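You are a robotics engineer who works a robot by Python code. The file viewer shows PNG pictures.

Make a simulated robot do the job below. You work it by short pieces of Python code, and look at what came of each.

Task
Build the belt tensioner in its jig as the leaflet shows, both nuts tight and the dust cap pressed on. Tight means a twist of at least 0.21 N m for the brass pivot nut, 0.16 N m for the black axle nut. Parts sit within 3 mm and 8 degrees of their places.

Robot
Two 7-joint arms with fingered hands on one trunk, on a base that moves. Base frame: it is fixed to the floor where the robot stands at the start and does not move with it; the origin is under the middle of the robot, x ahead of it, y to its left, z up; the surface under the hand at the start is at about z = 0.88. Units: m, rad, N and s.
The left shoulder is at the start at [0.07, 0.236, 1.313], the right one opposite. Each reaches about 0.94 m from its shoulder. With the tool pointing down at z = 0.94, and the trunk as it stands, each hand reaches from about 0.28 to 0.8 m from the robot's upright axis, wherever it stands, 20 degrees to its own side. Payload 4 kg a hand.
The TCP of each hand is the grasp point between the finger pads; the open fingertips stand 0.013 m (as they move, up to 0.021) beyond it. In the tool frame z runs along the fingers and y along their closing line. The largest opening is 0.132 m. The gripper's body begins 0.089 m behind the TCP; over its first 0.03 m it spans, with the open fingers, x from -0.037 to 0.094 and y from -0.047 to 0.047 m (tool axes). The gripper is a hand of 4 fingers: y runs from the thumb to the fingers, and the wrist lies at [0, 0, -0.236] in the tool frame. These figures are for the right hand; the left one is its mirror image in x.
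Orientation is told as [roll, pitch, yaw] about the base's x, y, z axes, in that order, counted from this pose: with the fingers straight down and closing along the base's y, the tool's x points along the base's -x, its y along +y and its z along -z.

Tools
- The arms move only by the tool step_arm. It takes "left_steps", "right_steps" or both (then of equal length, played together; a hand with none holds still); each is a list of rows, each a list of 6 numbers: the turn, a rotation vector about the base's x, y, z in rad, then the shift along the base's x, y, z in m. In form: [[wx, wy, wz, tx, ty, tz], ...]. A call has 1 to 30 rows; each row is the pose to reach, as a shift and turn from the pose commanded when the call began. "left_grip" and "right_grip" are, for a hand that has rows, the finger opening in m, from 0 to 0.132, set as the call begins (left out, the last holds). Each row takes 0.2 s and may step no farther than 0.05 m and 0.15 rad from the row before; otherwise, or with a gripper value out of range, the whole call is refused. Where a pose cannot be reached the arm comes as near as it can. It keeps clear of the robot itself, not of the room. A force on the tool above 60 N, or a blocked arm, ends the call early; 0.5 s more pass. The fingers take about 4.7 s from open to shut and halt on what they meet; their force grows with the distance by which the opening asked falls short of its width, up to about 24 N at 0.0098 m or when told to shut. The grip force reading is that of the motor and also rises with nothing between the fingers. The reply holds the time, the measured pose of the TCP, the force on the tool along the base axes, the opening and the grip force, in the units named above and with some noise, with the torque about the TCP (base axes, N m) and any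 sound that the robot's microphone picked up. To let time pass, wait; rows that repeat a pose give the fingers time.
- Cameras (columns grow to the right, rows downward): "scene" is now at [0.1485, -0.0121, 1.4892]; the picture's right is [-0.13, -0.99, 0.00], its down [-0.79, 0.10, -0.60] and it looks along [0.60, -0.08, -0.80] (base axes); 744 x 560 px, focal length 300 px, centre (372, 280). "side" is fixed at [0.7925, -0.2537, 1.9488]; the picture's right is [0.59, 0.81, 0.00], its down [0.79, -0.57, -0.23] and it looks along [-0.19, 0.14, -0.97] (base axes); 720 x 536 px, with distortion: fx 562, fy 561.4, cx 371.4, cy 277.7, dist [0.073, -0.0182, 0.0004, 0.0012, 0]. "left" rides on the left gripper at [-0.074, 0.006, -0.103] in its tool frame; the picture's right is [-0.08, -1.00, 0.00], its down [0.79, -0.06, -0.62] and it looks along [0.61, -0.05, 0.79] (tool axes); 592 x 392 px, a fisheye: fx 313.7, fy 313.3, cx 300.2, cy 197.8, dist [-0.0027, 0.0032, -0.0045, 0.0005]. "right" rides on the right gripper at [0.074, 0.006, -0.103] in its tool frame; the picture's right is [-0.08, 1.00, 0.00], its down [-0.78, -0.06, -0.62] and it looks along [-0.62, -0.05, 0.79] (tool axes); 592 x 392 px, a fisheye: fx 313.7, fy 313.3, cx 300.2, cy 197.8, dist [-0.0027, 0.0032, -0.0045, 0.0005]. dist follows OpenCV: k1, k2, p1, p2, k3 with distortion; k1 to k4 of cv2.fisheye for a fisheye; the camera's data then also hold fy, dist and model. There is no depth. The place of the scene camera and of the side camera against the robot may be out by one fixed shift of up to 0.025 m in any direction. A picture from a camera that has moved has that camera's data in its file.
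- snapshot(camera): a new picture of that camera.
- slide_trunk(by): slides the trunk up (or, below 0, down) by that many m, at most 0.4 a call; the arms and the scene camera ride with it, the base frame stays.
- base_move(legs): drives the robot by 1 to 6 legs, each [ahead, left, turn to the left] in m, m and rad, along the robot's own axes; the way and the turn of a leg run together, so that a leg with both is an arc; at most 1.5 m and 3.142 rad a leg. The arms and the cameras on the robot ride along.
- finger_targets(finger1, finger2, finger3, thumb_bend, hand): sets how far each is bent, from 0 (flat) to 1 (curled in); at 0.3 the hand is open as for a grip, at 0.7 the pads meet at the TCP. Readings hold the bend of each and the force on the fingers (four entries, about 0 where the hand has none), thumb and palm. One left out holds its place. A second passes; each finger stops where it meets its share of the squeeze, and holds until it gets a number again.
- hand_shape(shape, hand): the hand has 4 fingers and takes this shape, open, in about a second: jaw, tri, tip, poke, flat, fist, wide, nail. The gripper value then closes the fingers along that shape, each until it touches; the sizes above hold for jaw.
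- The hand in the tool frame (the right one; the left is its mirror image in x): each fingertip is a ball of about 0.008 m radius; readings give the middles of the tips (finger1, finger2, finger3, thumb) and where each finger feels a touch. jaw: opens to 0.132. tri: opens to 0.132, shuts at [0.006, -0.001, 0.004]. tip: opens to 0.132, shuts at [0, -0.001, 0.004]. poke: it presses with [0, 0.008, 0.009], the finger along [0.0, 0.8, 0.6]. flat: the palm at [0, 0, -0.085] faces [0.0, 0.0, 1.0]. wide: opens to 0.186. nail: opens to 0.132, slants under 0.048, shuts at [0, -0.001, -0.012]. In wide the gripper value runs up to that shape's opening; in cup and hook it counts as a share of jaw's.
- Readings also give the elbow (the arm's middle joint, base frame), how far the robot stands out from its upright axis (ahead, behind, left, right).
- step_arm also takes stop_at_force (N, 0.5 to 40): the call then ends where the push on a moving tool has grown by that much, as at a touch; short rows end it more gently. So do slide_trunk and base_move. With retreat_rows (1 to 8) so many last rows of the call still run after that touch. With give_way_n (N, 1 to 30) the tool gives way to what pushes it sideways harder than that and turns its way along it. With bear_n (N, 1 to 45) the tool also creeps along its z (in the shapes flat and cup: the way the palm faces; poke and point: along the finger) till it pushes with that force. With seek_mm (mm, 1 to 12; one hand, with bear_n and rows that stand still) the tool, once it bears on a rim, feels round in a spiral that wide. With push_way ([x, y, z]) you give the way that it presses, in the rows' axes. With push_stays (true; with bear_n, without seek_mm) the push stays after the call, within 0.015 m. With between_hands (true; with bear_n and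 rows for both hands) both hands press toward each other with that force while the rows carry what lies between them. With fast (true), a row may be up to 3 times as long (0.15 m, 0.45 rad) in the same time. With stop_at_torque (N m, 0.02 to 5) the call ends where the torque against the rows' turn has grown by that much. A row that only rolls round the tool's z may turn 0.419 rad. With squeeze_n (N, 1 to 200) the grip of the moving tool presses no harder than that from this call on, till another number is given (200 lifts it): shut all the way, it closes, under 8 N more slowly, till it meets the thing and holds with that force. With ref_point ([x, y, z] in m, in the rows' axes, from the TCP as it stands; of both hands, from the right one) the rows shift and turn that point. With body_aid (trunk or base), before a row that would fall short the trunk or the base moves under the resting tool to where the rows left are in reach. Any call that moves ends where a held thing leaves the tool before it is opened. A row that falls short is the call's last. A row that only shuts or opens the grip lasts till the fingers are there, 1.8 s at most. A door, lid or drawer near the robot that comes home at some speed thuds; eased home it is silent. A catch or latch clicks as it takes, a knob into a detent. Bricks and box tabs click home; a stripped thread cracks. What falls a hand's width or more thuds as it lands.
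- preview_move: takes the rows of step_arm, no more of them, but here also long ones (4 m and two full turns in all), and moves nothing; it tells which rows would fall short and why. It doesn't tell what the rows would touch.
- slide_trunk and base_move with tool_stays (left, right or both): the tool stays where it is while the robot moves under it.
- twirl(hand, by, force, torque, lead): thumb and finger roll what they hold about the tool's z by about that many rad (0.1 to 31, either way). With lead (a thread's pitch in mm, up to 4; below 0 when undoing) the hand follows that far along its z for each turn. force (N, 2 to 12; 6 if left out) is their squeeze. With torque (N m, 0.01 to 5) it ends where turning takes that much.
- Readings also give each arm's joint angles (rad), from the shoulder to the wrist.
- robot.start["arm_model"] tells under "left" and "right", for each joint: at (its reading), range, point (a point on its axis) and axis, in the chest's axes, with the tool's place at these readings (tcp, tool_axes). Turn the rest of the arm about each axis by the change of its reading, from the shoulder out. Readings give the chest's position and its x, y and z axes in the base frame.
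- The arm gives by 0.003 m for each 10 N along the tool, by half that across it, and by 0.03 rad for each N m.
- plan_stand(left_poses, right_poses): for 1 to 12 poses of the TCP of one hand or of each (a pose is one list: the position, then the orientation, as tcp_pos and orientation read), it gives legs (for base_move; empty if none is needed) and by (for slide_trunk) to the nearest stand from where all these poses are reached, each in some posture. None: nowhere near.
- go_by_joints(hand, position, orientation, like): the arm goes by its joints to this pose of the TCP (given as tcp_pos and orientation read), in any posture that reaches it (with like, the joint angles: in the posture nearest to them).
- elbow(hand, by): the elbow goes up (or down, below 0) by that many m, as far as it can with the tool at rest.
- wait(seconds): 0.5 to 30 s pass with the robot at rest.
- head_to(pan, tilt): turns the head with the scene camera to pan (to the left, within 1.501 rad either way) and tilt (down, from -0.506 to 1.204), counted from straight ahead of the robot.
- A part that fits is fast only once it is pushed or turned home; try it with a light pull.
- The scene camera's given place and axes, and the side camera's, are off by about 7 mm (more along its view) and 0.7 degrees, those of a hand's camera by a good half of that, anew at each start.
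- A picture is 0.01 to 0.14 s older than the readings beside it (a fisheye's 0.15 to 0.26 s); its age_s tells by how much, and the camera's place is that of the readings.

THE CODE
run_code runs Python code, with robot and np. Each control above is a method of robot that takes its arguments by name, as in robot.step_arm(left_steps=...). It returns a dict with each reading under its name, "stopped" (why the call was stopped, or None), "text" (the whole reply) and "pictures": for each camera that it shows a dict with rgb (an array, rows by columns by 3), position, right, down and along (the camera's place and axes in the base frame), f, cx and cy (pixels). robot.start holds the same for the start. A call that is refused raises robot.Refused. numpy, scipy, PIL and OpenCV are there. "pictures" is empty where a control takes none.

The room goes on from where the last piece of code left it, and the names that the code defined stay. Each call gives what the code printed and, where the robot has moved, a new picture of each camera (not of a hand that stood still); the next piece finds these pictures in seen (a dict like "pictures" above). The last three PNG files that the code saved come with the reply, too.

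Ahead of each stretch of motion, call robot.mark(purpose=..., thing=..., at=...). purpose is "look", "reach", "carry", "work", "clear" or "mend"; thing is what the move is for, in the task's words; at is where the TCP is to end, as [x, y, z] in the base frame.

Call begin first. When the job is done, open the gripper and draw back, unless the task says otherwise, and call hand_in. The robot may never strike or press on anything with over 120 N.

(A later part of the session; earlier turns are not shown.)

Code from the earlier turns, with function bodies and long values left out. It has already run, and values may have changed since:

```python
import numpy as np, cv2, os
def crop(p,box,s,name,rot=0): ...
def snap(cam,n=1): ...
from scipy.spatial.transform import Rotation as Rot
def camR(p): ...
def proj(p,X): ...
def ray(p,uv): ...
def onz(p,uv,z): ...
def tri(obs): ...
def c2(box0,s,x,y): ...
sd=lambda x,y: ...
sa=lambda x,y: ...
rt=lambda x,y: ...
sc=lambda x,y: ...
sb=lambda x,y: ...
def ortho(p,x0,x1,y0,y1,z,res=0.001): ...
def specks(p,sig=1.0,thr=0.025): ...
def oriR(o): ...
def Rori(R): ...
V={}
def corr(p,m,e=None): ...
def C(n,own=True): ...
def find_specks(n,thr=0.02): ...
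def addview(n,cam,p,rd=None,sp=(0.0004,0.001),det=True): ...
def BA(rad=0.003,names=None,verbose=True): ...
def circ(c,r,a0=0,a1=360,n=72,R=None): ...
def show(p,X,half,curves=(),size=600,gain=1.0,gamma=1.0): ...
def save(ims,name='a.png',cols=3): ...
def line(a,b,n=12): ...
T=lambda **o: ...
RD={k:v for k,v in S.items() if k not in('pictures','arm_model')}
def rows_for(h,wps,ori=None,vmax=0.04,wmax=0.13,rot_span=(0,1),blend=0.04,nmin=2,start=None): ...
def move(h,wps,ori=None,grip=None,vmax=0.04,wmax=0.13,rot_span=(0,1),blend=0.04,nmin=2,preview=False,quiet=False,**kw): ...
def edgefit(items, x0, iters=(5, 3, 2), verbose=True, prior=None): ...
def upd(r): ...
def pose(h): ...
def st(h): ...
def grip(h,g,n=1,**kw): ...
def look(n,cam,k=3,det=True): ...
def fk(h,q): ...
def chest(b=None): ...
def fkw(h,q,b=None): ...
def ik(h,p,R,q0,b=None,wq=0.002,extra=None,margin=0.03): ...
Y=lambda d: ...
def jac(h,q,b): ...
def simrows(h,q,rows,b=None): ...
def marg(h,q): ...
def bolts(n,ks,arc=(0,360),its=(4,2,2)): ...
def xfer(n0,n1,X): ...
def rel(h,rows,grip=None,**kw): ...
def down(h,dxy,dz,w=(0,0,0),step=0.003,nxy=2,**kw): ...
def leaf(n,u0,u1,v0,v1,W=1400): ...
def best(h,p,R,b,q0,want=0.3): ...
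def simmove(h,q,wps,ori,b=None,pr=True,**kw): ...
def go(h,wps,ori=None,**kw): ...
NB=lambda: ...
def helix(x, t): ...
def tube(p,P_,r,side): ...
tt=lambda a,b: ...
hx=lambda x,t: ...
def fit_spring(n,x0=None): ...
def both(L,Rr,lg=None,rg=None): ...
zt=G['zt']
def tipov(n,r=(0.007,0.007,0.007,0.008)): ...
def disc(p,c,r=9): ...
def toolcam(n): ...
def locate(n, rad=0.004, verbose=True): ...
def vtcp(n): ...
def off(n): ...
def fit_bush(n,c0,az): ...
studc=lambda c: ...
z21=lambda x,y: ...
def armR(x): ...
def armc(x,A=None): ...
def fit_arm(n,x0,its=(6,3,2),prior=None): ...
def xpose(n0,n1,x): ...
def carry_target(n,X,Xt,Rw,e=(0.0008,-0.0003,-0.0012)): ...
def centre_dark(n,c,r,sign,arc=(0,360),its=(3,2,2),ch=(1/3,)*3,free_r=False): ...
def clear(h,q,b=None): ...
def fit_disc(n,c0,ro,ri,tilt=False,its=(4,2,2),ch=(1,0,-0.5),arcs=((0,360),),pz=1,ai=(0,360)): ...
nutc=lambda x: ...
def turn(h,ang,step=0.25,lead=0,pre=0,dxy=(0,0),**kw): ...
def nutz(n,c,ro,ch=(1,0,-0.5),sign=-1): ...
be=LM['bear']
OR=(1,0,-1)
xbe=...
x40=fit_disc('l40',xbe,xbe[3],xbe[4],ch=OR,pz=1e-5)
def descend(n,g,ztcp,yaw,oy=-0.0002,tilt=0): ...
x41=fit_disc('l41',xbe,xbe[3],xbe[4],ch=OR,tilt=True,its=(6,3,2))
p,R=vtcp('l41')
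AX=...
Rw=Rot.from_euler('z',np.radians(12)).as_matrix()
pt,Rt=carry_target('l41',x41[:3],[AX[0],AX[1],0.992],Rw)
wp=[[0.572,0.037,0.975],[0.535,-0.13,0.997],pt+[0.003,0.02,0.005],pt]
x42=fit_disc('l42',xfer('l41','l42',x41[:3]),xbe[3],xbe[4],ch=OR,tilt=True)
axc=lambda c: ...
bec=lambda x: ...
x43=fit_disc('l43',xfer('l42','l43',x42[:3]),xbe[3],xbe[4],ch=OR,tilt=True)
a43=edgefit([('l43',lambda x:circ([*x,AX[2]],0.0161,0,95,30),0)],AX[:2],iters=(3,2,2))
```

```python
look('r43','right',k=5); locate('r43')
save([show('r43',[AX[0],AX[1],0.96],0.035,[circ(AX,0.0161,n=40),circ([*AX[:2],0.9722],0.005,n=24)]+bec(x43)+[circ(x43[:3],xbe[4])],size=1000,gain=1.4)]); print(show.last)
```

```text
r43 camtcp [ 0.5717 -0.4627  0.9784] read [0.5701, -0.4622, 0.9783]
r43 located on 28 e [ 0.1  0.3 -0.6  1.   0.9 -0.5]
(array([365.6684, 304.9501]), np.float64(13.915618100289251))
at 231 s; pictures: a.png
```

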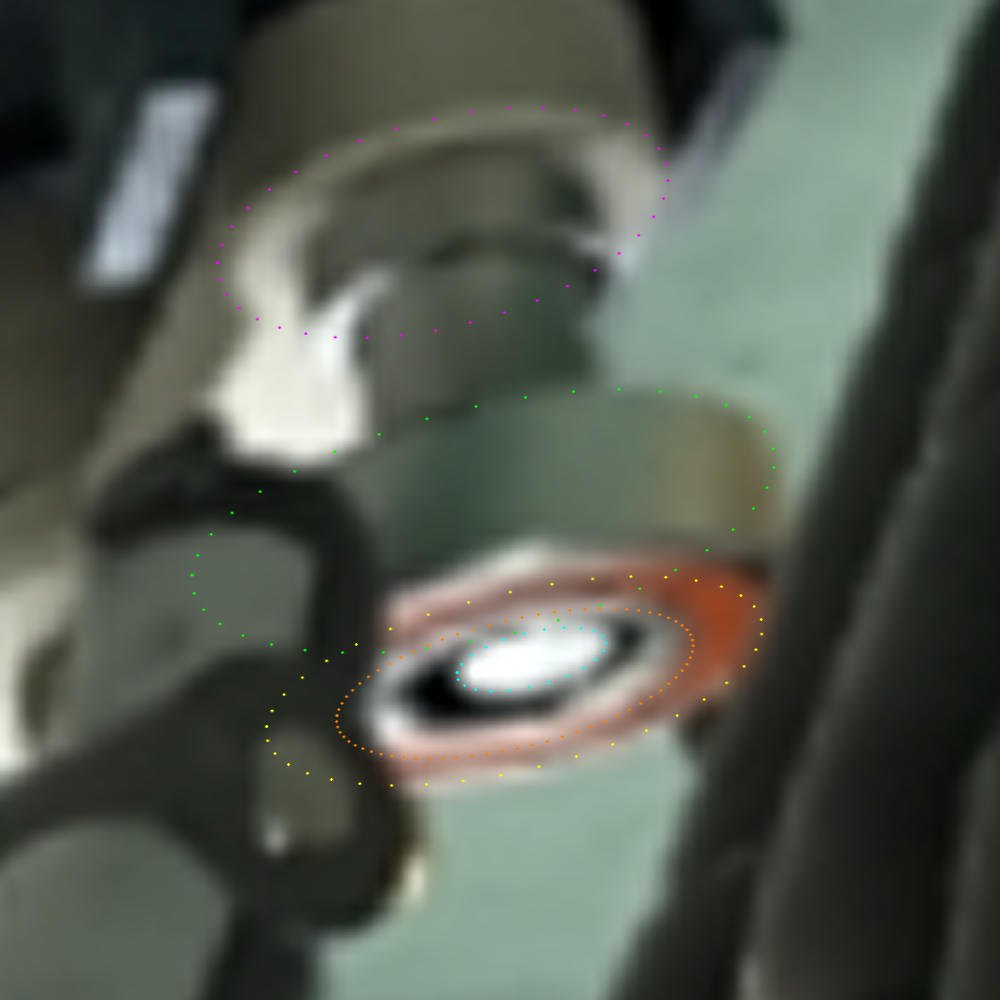

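```python
o,s=show.last; zr=lambda x,y:o+np.array([x,y])/s
_=show('l43',[AX[0],AX[1],0.96],0.03,size=1000); o2,s2=show.last
Pb=T(l43=proj(C('l43'),x43[:3])[0],r43=zr(520,672)); Ps=T(l43=o2+np.array([497,615])/s2,r43=zr(532,661)); print(Pb,Ps,(Ps[0]-Pb[0])*1000)
d=(Ps[0]-Pb[0])[:2]
zs=np.r_[-0.001,-0.002,np.arange(-0.0035,-0.0205,-0.0015)]; u=np.minimum(1,np.arange(1,len(zs)+1)/1)[:,None]
r=rel('left',np.c_[u*[0,0,0],u*d,zs],stop_at_force=4)
look('l44','left'); bolts('l44',['bFR'],its=(6,3,2)); locate('l44'); look('r44','right'); locate('r44')
x44=fit_disc('l44',xfer('l43','l44',x43[:3]),xbe[3],xbe[4],ch=OR,tilt=True)
save([show(n,[AX[0],AX[1],0.955],0.035,bec(x44),size=900,gain=1.5) for n in ('l44','r44')])
```

```text
(array([ 0.5143, -0.2565,  0.9726]), [array([-0.1,  0. ]), array([-0., -0.])]) (array([ 0.5136, -0.2575,  0.9723]), [array([-0.2,  0.1]), array([-0.1, -0. ])]) [-0.7094 -0.9618 -0.2831]
time_s: 234.2 | tcp_pos: [0.5102, -0.2578, 0.9586] | orientation: [0.025, -0.006, 0.873] | contact_force: [-0.1, -0.9, -0.7] | wrist_torque: [-0.01, -0.01, -0.01] | finger_gap: 0.0342 | gripper_force: 11.9 | shape: tip | bend: [0.16, 0.6, 0.26, 0.59] | finger forces: [0.0, 11.2, 0.0, 0.1, 11.4, 0.0] | fingertips: [[-0.0224, 0.0867, 0.0], [-0.0002, 0.0235, 0.0055], [0.0233, 0.0781, 0.0033], [0.0001, -0.0274, 0.003]] | touch: [-, [0.0001, 0.0189, 0.0053], -, [0.0002, -0.0212, 0.004]] | joint angles: [1.435, -0.272, -2.025, 1.887, -1.22, -0.229, -0.122] | elbow: [0.6678, -0.0453, 1.3779] | left joints allow a turn about the tool's z of: [2.967, -3.142] | stopped in row 13 (left hand): the force on the tool changed by as much as was asked; the commanded pose now lies on the row's line, as far along as the tool got | stopped: stopped in row 13 (left hand): the force on the tool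 changed by as much as was asked; the commanded pose now lies on the row's line, as far along as the tool got | camtcp None
l44 camtcp [ 0.5108 -0.2586  0.958 ] read [0.5102, -0.2578, 0.9586]
l44 bFR [-1.6 -0.1]
l44 located on 23 e [ 1.9 -0.  -0.6  0.9 -0.1 -0.3]
r44 camtcp [ 0.5716 -0.4628  0.9783] read [0.57, -0.4622, 0.9782]
r44 located on 30 e [ 0.1  0.4 -0.8  0.9  1.  -0.6]
fit [0.51367, -0.25733, 0.95719, -0.00777, 0.00599] n 84 med 0.12
at 234 s; pictures: scene, left, side, a.png
```

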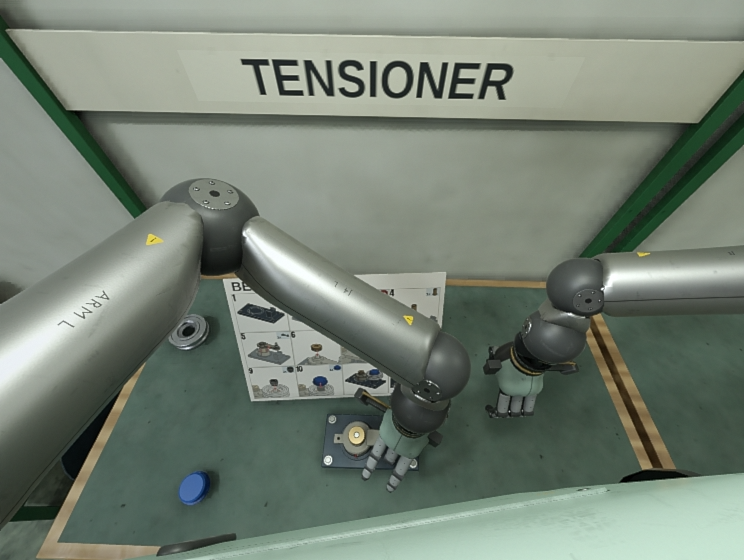

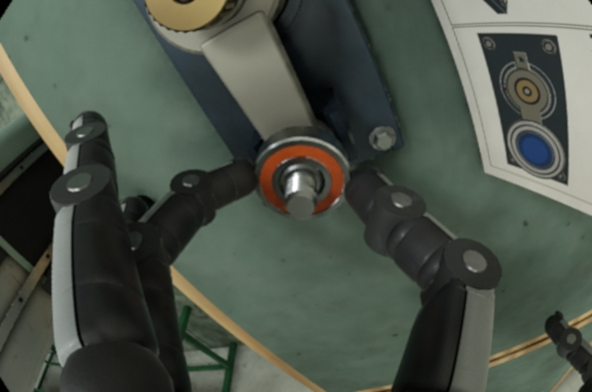

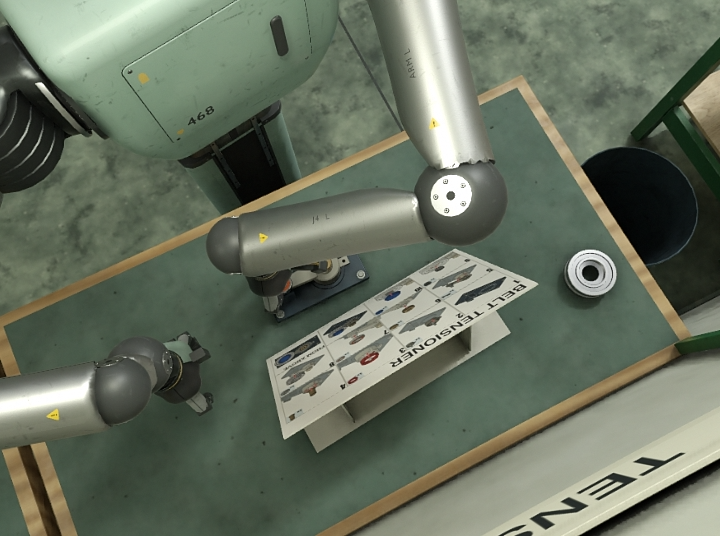

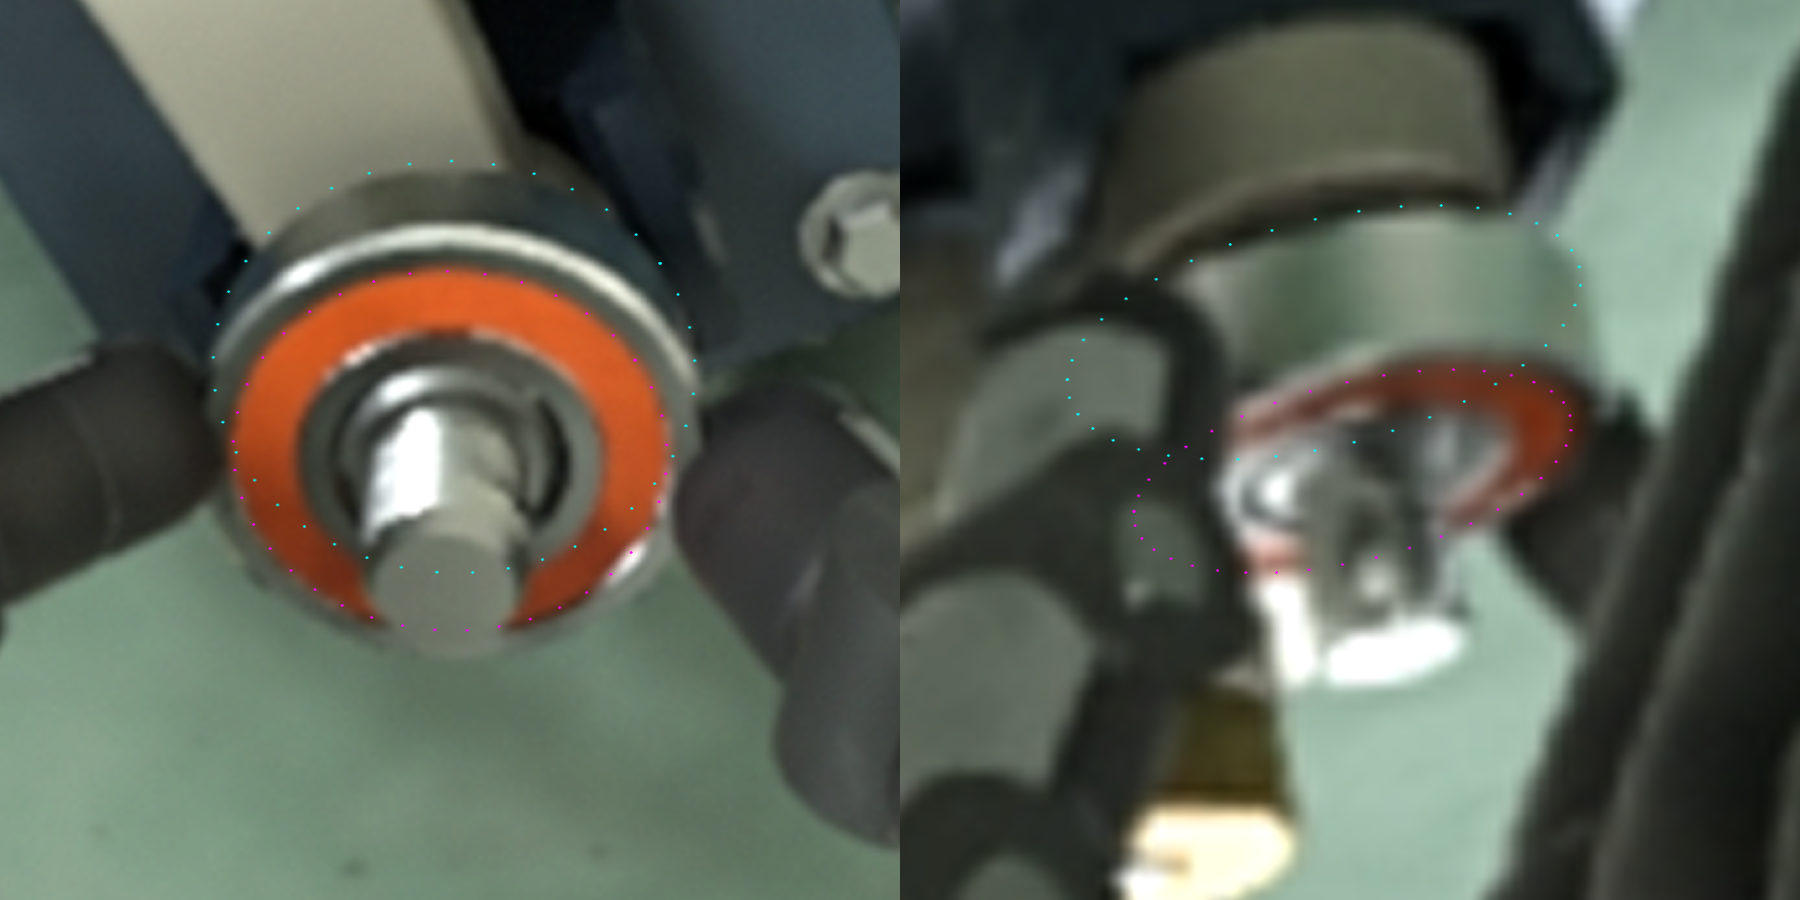

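```python
pc=edgefit([('side40',lambda x:circ(x[:3],x[3],0,360,50),-1),('l14',lambda x:circ(x[:3],x[3],170,330,40),-1),('scene7',lambda x:circ(x[:3],x[3],-60,100,30),-1)],[0.829,0.2235,0.909,0.046],iters=(3,2,2))
robot.mark(purpose='clear',thing='bearing',at=[0.512,-0.25,1.0])
r=upd(robot.hand_shape(shape='jaw',hand='left')); st('left')
wp=[[0.511,-0.258,1.02],[0.575,0.05,0.995],[0.68,0.20,0.985],[pc[0]-0.001,pc[1]-0.002,0.96]]
q2=simmove('left',np.array(RD['left_joint angles']),wp,81,None,blend=0.06,vmax=0.047,rot_span=(0.08,0.6))
robot.mark(purpose='reach',thing='pulley',at=[pc[0],pc[1],0.9])
r=go('left',wp,81,blend=0.06,vmax=0.047,rot_span=(0.08,0.6),grip=0.114)
look('l45','left'); locate('l45'); look('r45','right'); locate('r45')
save([show('l45',pc[:3],0.06,[circ(pc[:3],pc[3]),circ([*pc[:2],zt],pc[3])],size=1100,gain=1.1)]); print(show.last)
save([show(n,pc[:3]-[0,0,0.012],0.06,[circ(pc[:3],pc[3]),circ([*pc[:2],zt],pc[3])],size=650,gain=1.2) for n in('l21','l15')]+[show('r45',[AX[0],AX[1],0.955],0.04,size=650)],'b.png')
```

```text
fit [0.82808, 0.22758, 0.91051, 0.04482] n 116 med 0.19
time_s: 235.1 | tcp_pos: [0.5105, -0.2576, 0.9583] | orientation: [0.025, -0.006, 0.873] | contact_force: [0.5, -1.1, 0.9] | wrist_torque: [-0.02, 0.0, -0.02] | finger_gap: 0.131 | gripper_force: 0.0 | shape: jaw | bend: [0.29, 0.35, 0.3, 0.32] | finger forces: [0.0, 0.0, 0.0, 0.0, 0.0, 0.0] | fingertips: [[-0.023, 0.0748, 0.0052], [0.0, 0.0651, 0.0075], [0.0236, 0.0737, 0.0059], [0.0009, -0.0717, 0.0056]] | joint angles: [1.435, -0.272, -2.025, 1.887, -1.22, -0.23, -0.122] | elbow: [0.6678, -0.0453, 1.3779] | stopped: None | camtcp None
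 rows 18 err 0.0 marg 0.11 clr [0.176 0.138 0.087 0.121 0.046 0.087] q [ 1.6   0.82 -2.2   1.38 -0.98  0.13 -1.13] elbow [0.6  0.31 1.42]
time_s: 239.8 | tcp_pos: [0.8283, 0.2258, 0.9611] | orientation: [0.002, -0.001, 1.413] | contact_force: [0.4, -0.1, -0.4] | wrist_torque: [0.03, -0.01, 0.0] | finger_gap: 0.1143 | gripper_force: 0.1 | shape: jaw | bend: [0.35, 0.35, 0.35, 0.36] | finger forces: [0.0, 0.0, 0.1, 0.0, 0.1, 0.1] | fingertips: [[-0.023, 0.0649, 0.0047], [0.0007, 0.0655, 0.0058], [0.0229, 0.0661, 0.0051], [0.0001, -0.0661, 0.0035]] | joint angles: [1.573, 0.845, -2.119, 1.401, -1.028, 0.089, -1.148] | elbow: [0.5959, 0.3153, 1.4159] | left joints allow a turn about the tool's z of: [1.92, -4.363] | stopped: None | camtcp None
l45 camtcp [0.8274 0.2244 0.9602] read [0.8283, 0.2258, 0.9611]
l45 located on 13 e [ 1.4  2.2 -2.   0.4 -0.4 -1. ]
r45 camtcp [ 0.5711 -0.4613  0.9792] read [0.57, -0.4616, 0.9797]
r45 located on 32 e [ 0.6  0.3 -1.  -0.3  0.2  0.2]
(array([186.7541,  18.7052]), np.float64(4.859179384305918))
at 240 s; pictures: scene, left, side, a.png, b.png
```

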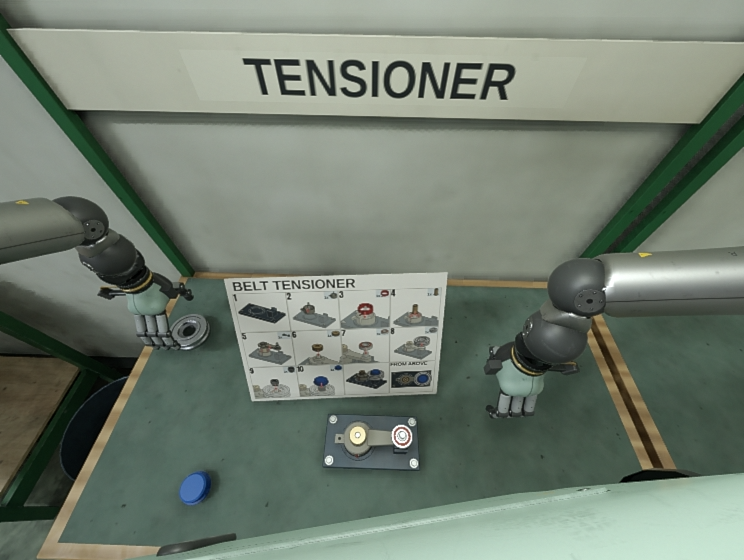

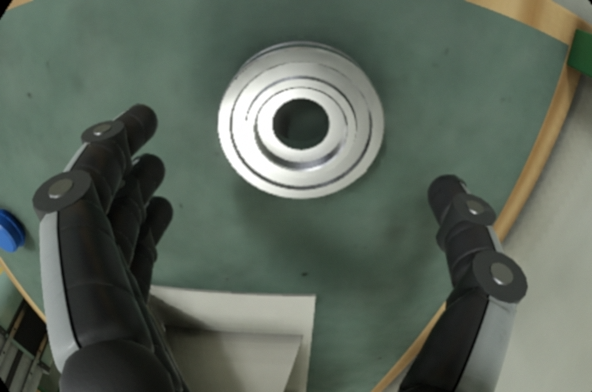

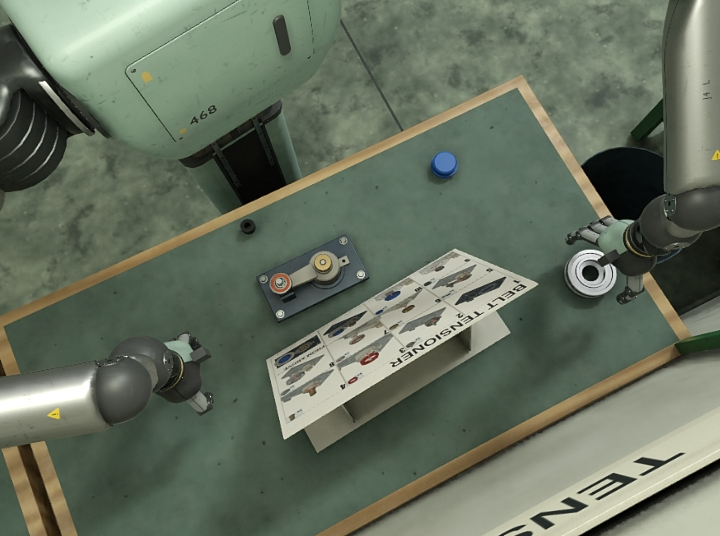

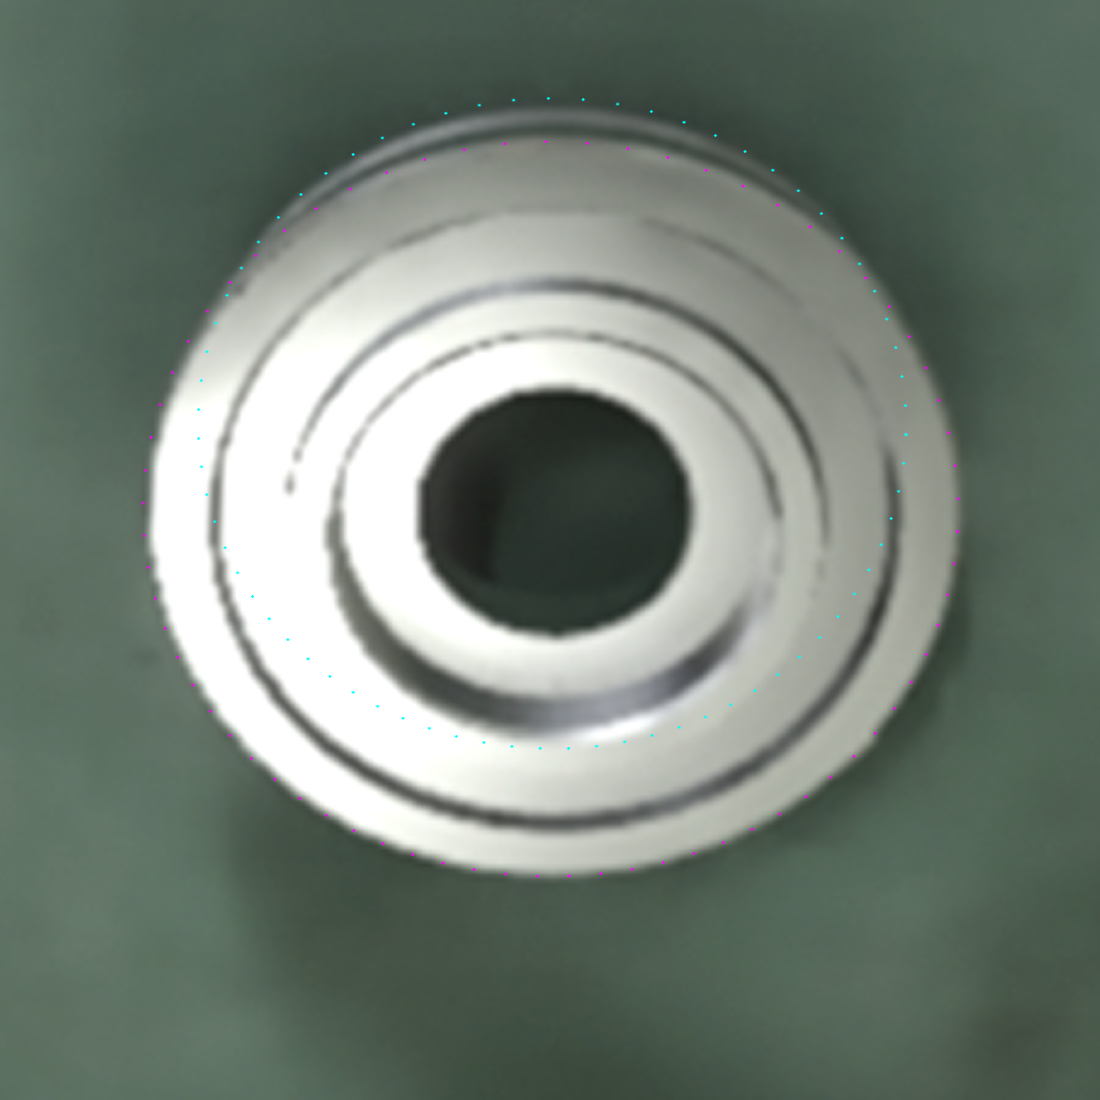

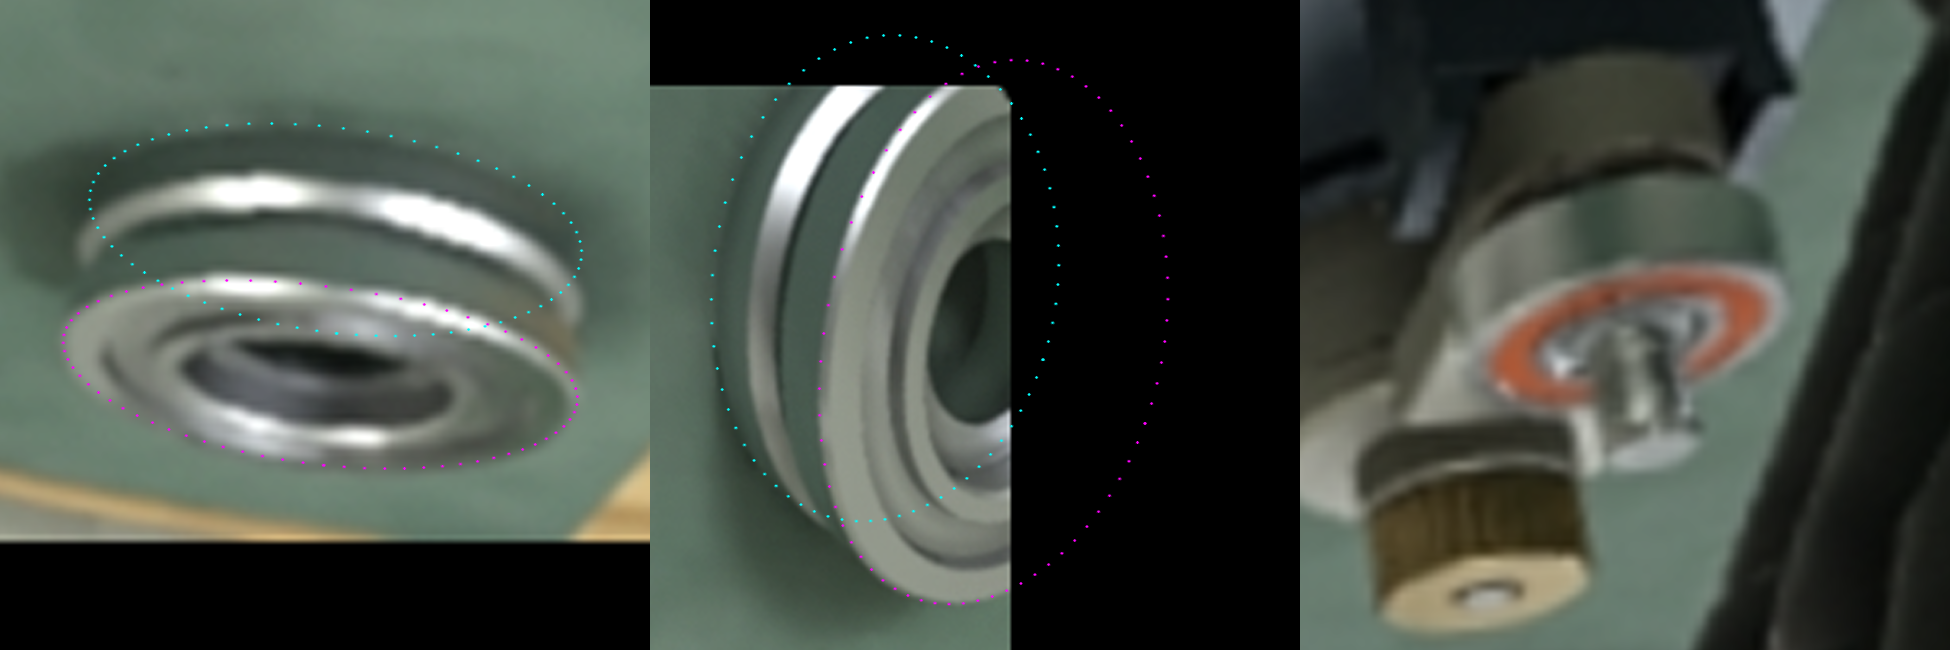

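```python
xp=edgefit([('l45',lambda x:circ([x[0],x[1],pc[2]],x[2],0,360,70),-1),('l45',lambda x:circ([x[0],x[1],x[3]],x[4],0,180,30),1)],[pc[0],pc[1],pc[3],0.901,0.016],iters=(3,2,2))
save(leaf('l40',0.0,0.27,0.02,0.32,900),'b.png'); save(leaf('r6',0.72,1.0,0.3,0.6,900),'c.png')
r=descend('l45',xp,0.9005,81,oy=-0.0005)
r=grip('left',0.0,squeeze_n=18)
look('l46','left'); V['l46']['e']=V['l45']['e'].copy(); locate('l46')
def pulc(x,az=81):
    R=Rot.from_rotvec([x[3],x[4],0]).as_matrix()
    return [circ(x[:3],xp[2],az-70,az+40,30,R),circ(x[:3],xp[2],az+135,az+250,30,R),circ(x[:3]+R[:,2]*(xp[3]-pc[2]),xp[4],az-90,az+90,30,R)]
def fit_pul(n,c0,its=(5,3,2),az=81,pz=1):
    return edgefit([(n,lambda x,i=i:pulc(x,az)[i],s_) for i,s_ in enumerate([-1,-1,1])],[*c0[:3],0,0],iters=its,prior=[1,1,pz,0.1,0.1])
x46=fit_pul('l46',[xp[0],xp[1],pc[2]]); p,R=vtcp('l46'); print(R.T@(x46[:3]-p),p)
save([show('l46',pc[:3],0.06,pulc(x46),size=900,gain=1.1)])
```

```text
fit [0.82863, 0.22796, 0.04471, 0.90259, 0.01553] n 99 med 0.2
descend [-0.0006  0.0014] -0.05768541591066523
time_s: 241.9 | tcp_pos: [0.8257, 0.2275, 0.9011] | orientation: [0.002, -0.001, 1.413] | contact_force: [-0.8, 0.4, 0.1] | wrist_torque: [0.0, 0.02, 0.0] | finger_gap: 0.1143 | gripper_force: 0.1 | shape: jaw | bend: [0.35, 0.35, 0.35, 0.36] | finger forces: [0.0, 0.0, 0.0, 0.0, 0.0, 0.1] | fingertips: [[-0.023, 0.0649, 0.0047], [0.0007, 0.0655, 0.0058], [0.0229, 0.0661, 0.0051], [0.0001, -0.0661, 0.0035]] | joint angles: [1.443, 0.785, -2.126, 1.278, -0.925, 0.087, -1.18] | elbow: [0.6021, 0.302, 1.3845] | left joints allow a turn about the tool's z of: [1.92, -4.538] | stopped: None | camtcp None
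time_s: 244.4 | tcp_pos: [0.8271, 0.2277, 0.9021] | orientation: [0.001, 0.0, 1.409] | contact_force: [1.0, 0.2, 0.2] | mean force: [0.04, 0.09, 0.16] | wrist_torque: [0.02, 0.02, 0.0] | finger_gap: 0.0779 | gripper_force: 18.0 | shape: jaw | bend: [0.48, 0.45, 0.48, 0.45] | finger forces: [6.3, 6.0, 5.8, 0.1, 18.7, 0.0] | fingertips: [[-0.0232, 0.0439, 0.0047], [0.0002, 0.0491, 0.0051], [0.0233, 0.0443, 0.0047], [-0.0003, -0.0523, 0.0044]] | touch: [[-0.021, 0.0384, 0.005], [-0.0002, 0.0436, 0.0053], [0.0206, 0.0396, 0.0045], [-0.0002, -0.0457, 0.0029]] | joint angles: [1.445, 0.784, -2.126, 1.278, -0.925, 0.087, -1.182] | elbow: [0.6042, 0.3002, 1.3835] | left joints allow a turn about the tool's z of: [1.92, -4.538] | stopped: None | camtcp None
l46 camtcp [0.8284 0.2257 0.9019] read [0.8271, 0.2277, 0.9021]
l46 located on 10 e [ 0.2  1.7 -1.6  0.1 -0.3  0.8]
fit [0.82876, 0.22823, 0.91053, -0.00658, 0.00325] n 93 med 0.19
[-0.0008  0.0001 -0.0103] [0.8287 0.2274 0.9003]
at 244 s; pictures: scene, left, side, b.png, c.png, a.png
```

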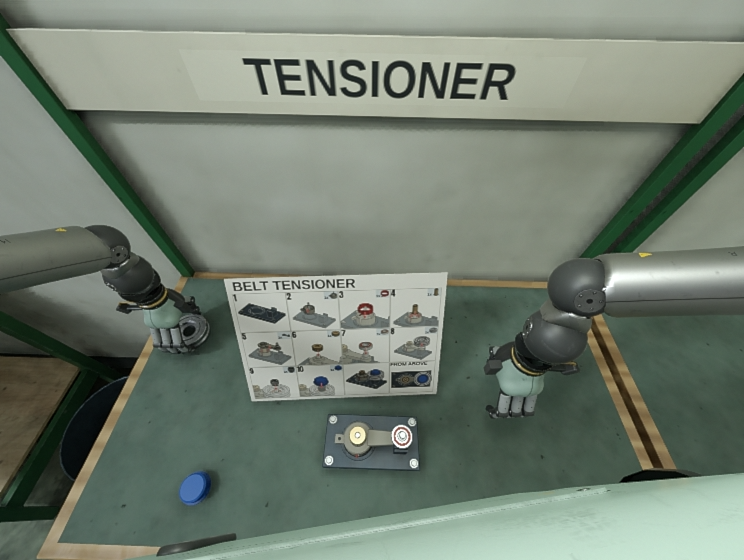

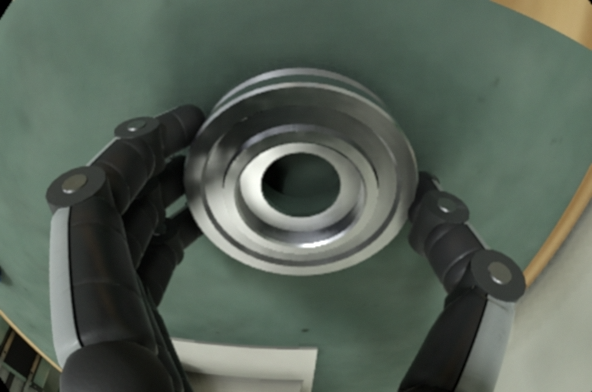

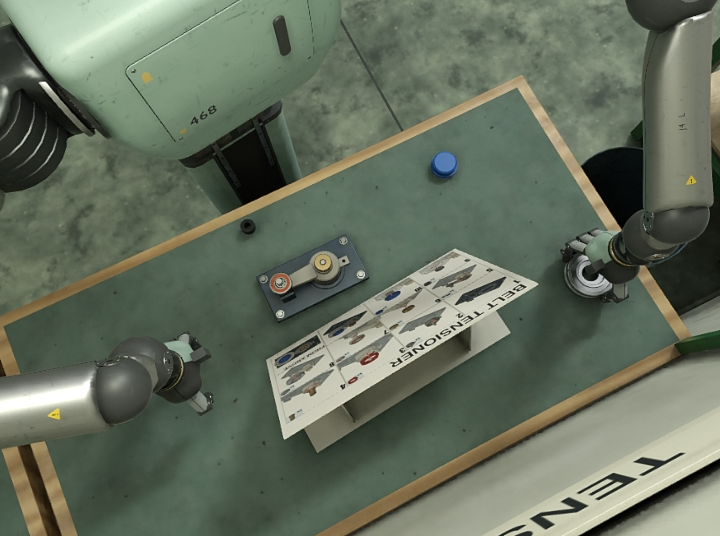

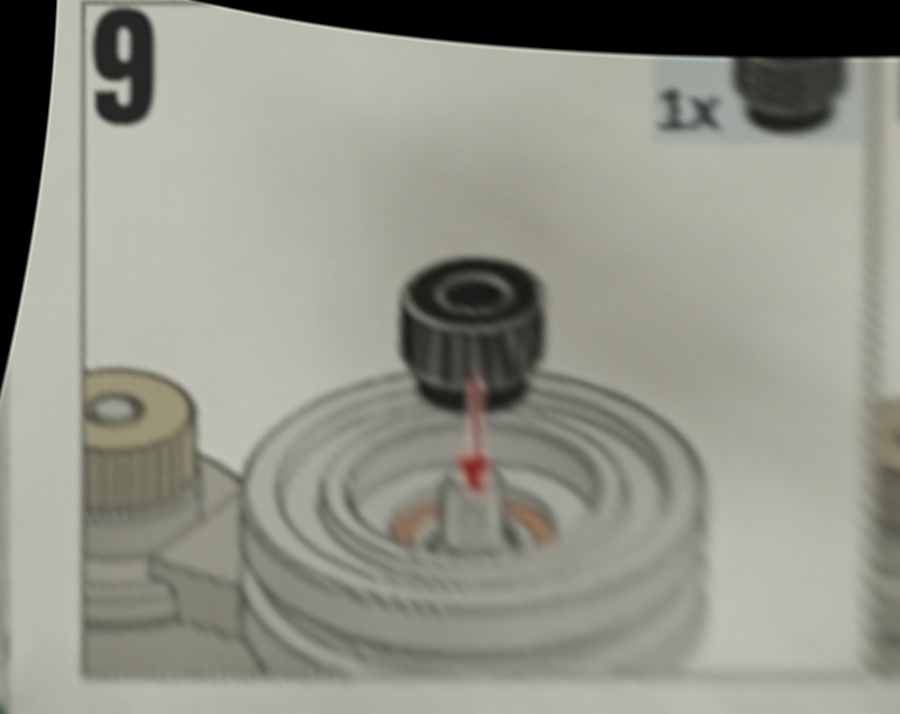

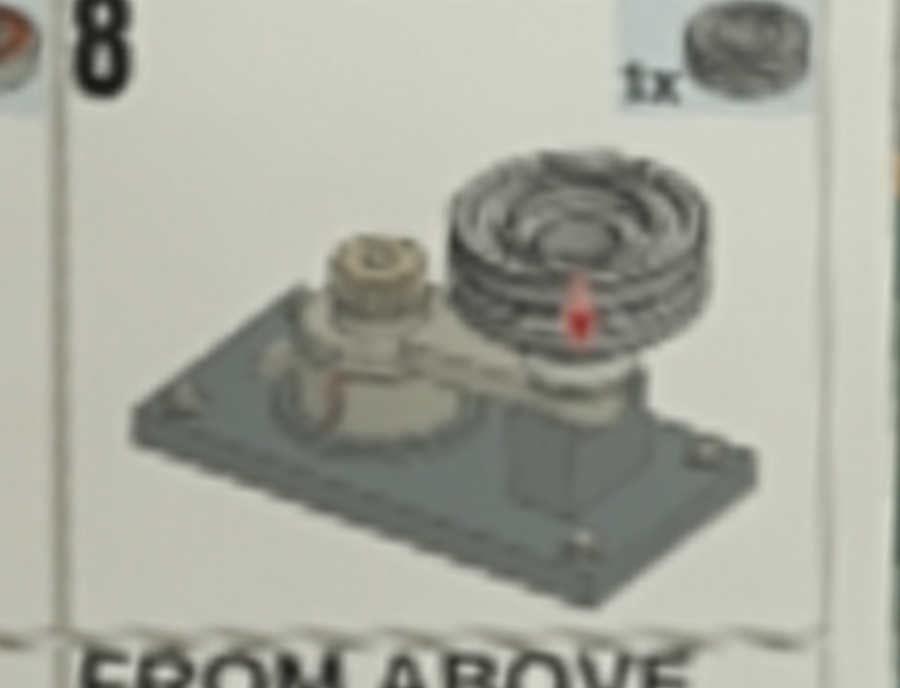

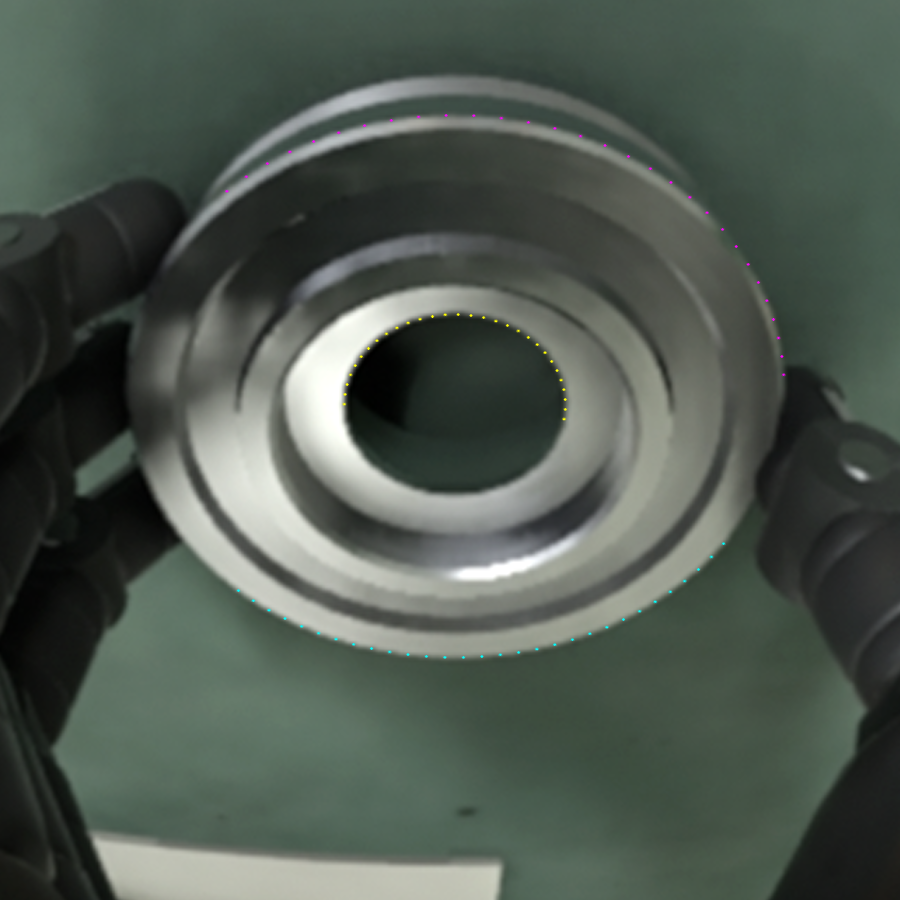

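```python
pt,Rt=carry_target('l46',x46[:3],[AX[0],AX[1],0.9925],np.eye(3),e=(0.0015,-0.0003,-0.001)); print(pt)
wp=[[0.826,0.227,0.965],[0.67,0.20,0.985],[0.575,0.05,0.995],[0.53,-0.14,1.008],[pt[0],pt[1],1.012],[pt[0],pt[1],1.001]]
q2=simmove('left',np.array(RD['left_joint angles']),wp,Rt,None,blend=0.05,vmax=0.04)
robot.mark(purpose='carry',thing='pulley',at=[AX[0],AX[1],0.962])
r=go('left',wp,Rt,blend=0.05,vmax=0.04)
look('l47','left'); locate('l47')
x47=fit_pul('l47',xfer('l46','l47',x46[:3])); print(xfer('l46','l47',x46[:3]))
d=AX[:2]-x47[:2]; print(d); assert np.linalg.norm(d)<0.005 and abs(x47[3:]).max()<0.06
r=down('left',d,0.9915-x47[2],step=0.006)
look('l48','left'); locate('l48'); look('r48','right'); locate('r48')
x48=fit_pul('l48',xfer('l47','l48',x47[:3]))
save([show(n,[AX[0],AX[1],0.975],0.06,[np.vstack(pulc(x48)),circ([*AX[:2],0.9722],0.005,n=16),circ([*AX[:2],0.957],xbe[3],n=40),circ(x48[:3]-[0,0,0.029],xp[2]),circ(AX,0.0161,n=40)],size=1000,gain=1.2) for n in ('l48','r48')])
```

```text
[ 0.512  -0.258   0.9832]
 rows 21 err 0.0 marg 0.1 clr [0.154 0.14  0.09  0.143 0.045 0.088] q [ 1.44 -0.23 -1.89  1.96 -1.35 -0.23  0.45] elbow [ 0.67 -0.03  1.38]
time_s: 249.0 | tcp_pos: [0.5107, -0.2594, 1.0017] | orientation: [0.003, 0.001, 1.413] | contact_force: [-0.8, 0.2, -3.5] | wrist_torque: [-0.05, 0.02, 0.01] | finger_gap: 0.0775 | gripper_force: 17.7 | shape: jaw | bend: [0.48, 0.45, 0.48, 0.46] | finger forces: [6.4, 6.4, 6.3, 0.1, 18.9, 0.0] | fingertips: [[-0.0232, 0.0439, 0.0047], [0.0002, 0.0491, 0.0051], [0.0233, 0.0443, 0.0047], [0.0, -0.0517, 0.0031]] | touch: [[-0.0204, 0.0394, 0.0054], [-0.0002, 0.0444, 0.0047], [0.0216, 0.0392, 0.0048], [-0.0009, -0.0462, 0.0023]] | joint angles: [1.541, -0.271, -1.955, 1.988, -1.237, -0.178, 0.506] | elbow: [0.6688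, -0.0495, 1.4115] | left joints allow a turn about the tool's z of: [2.443, -2.443] | stopped: None | camtcp None
l47 camtcp [ 0.5111 -0.2591  1.0025] read [0.5107, -0.2594, 1.0017]
l47 located on 12 e [ 0.5  0.3 -1.3  1.9 -0.3  2.3]
fit [0.51193, -0.25754, 1.0109, -0.00544, 0.00017] n 87 med 0.2
[ 0.5119 -0.2576  1.0111]
[0.0016 0.0001]
time_s: 250.9 | tcp_pos: [0.5122, -0.2582, 0.9823] | orientation: [0.003, 0.001, 1.413] | contact_force: [0.7, 0.6, -3.6] | wrist_torque: [-0.03, 0.02, 0.01] | finger_gap: 0.0775 | gripper_force: 17.6 | shape: jaw | bend: [0.48, 0.45, 0.48, 0.46] | finger forces: [6.4, 6.4, 6.2, 0.0, 18.9, 0.1] | fingertips: [[-0.0232, 0.0439, 0.0047], [0.0002, 0.0491, 0.0051], [0.0233, 0.0443, 0.0047], [0.0, -0.0517, 0.0031]] | touch: [[-0.0211, 0.039, 0.005], [-0.0005, 0.044, 0.0047], [0.0221, 0.039, 0.0047], [-0.001, -0.0451, 0.0022]] | joint angles: [1.506, -0.271, -1.998, 1.957, -1.21, -0.211, 0.473] | elbow: [0.6678, -0.0496, 1.3992] | left joints allow a turn about the tool's z of: [3.491, -2.618] | stopped: None | camtcp None
l48 camtcp [ 0.5116 -0.2578  0.9813] read [0.5122, -0.2582, 0.9823]
l48 located on 14 e [ 2.6 -0.2 -0.7  0.8 -1.  -0.6]
r48 camtcp [ 0.5707 -0.462   0.9785] read [0.5697, -0.4634, 0.9791]
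r48 located on 22 e [ 1.  -0.5 -1.  -0.1 -0.5 -0.3]
fit [0.51438, -0.2568, 0.99041, -0.00601, 0.00086] n 95 med 0.2
at 251 s; pictures: scene, left, side, a.png
```

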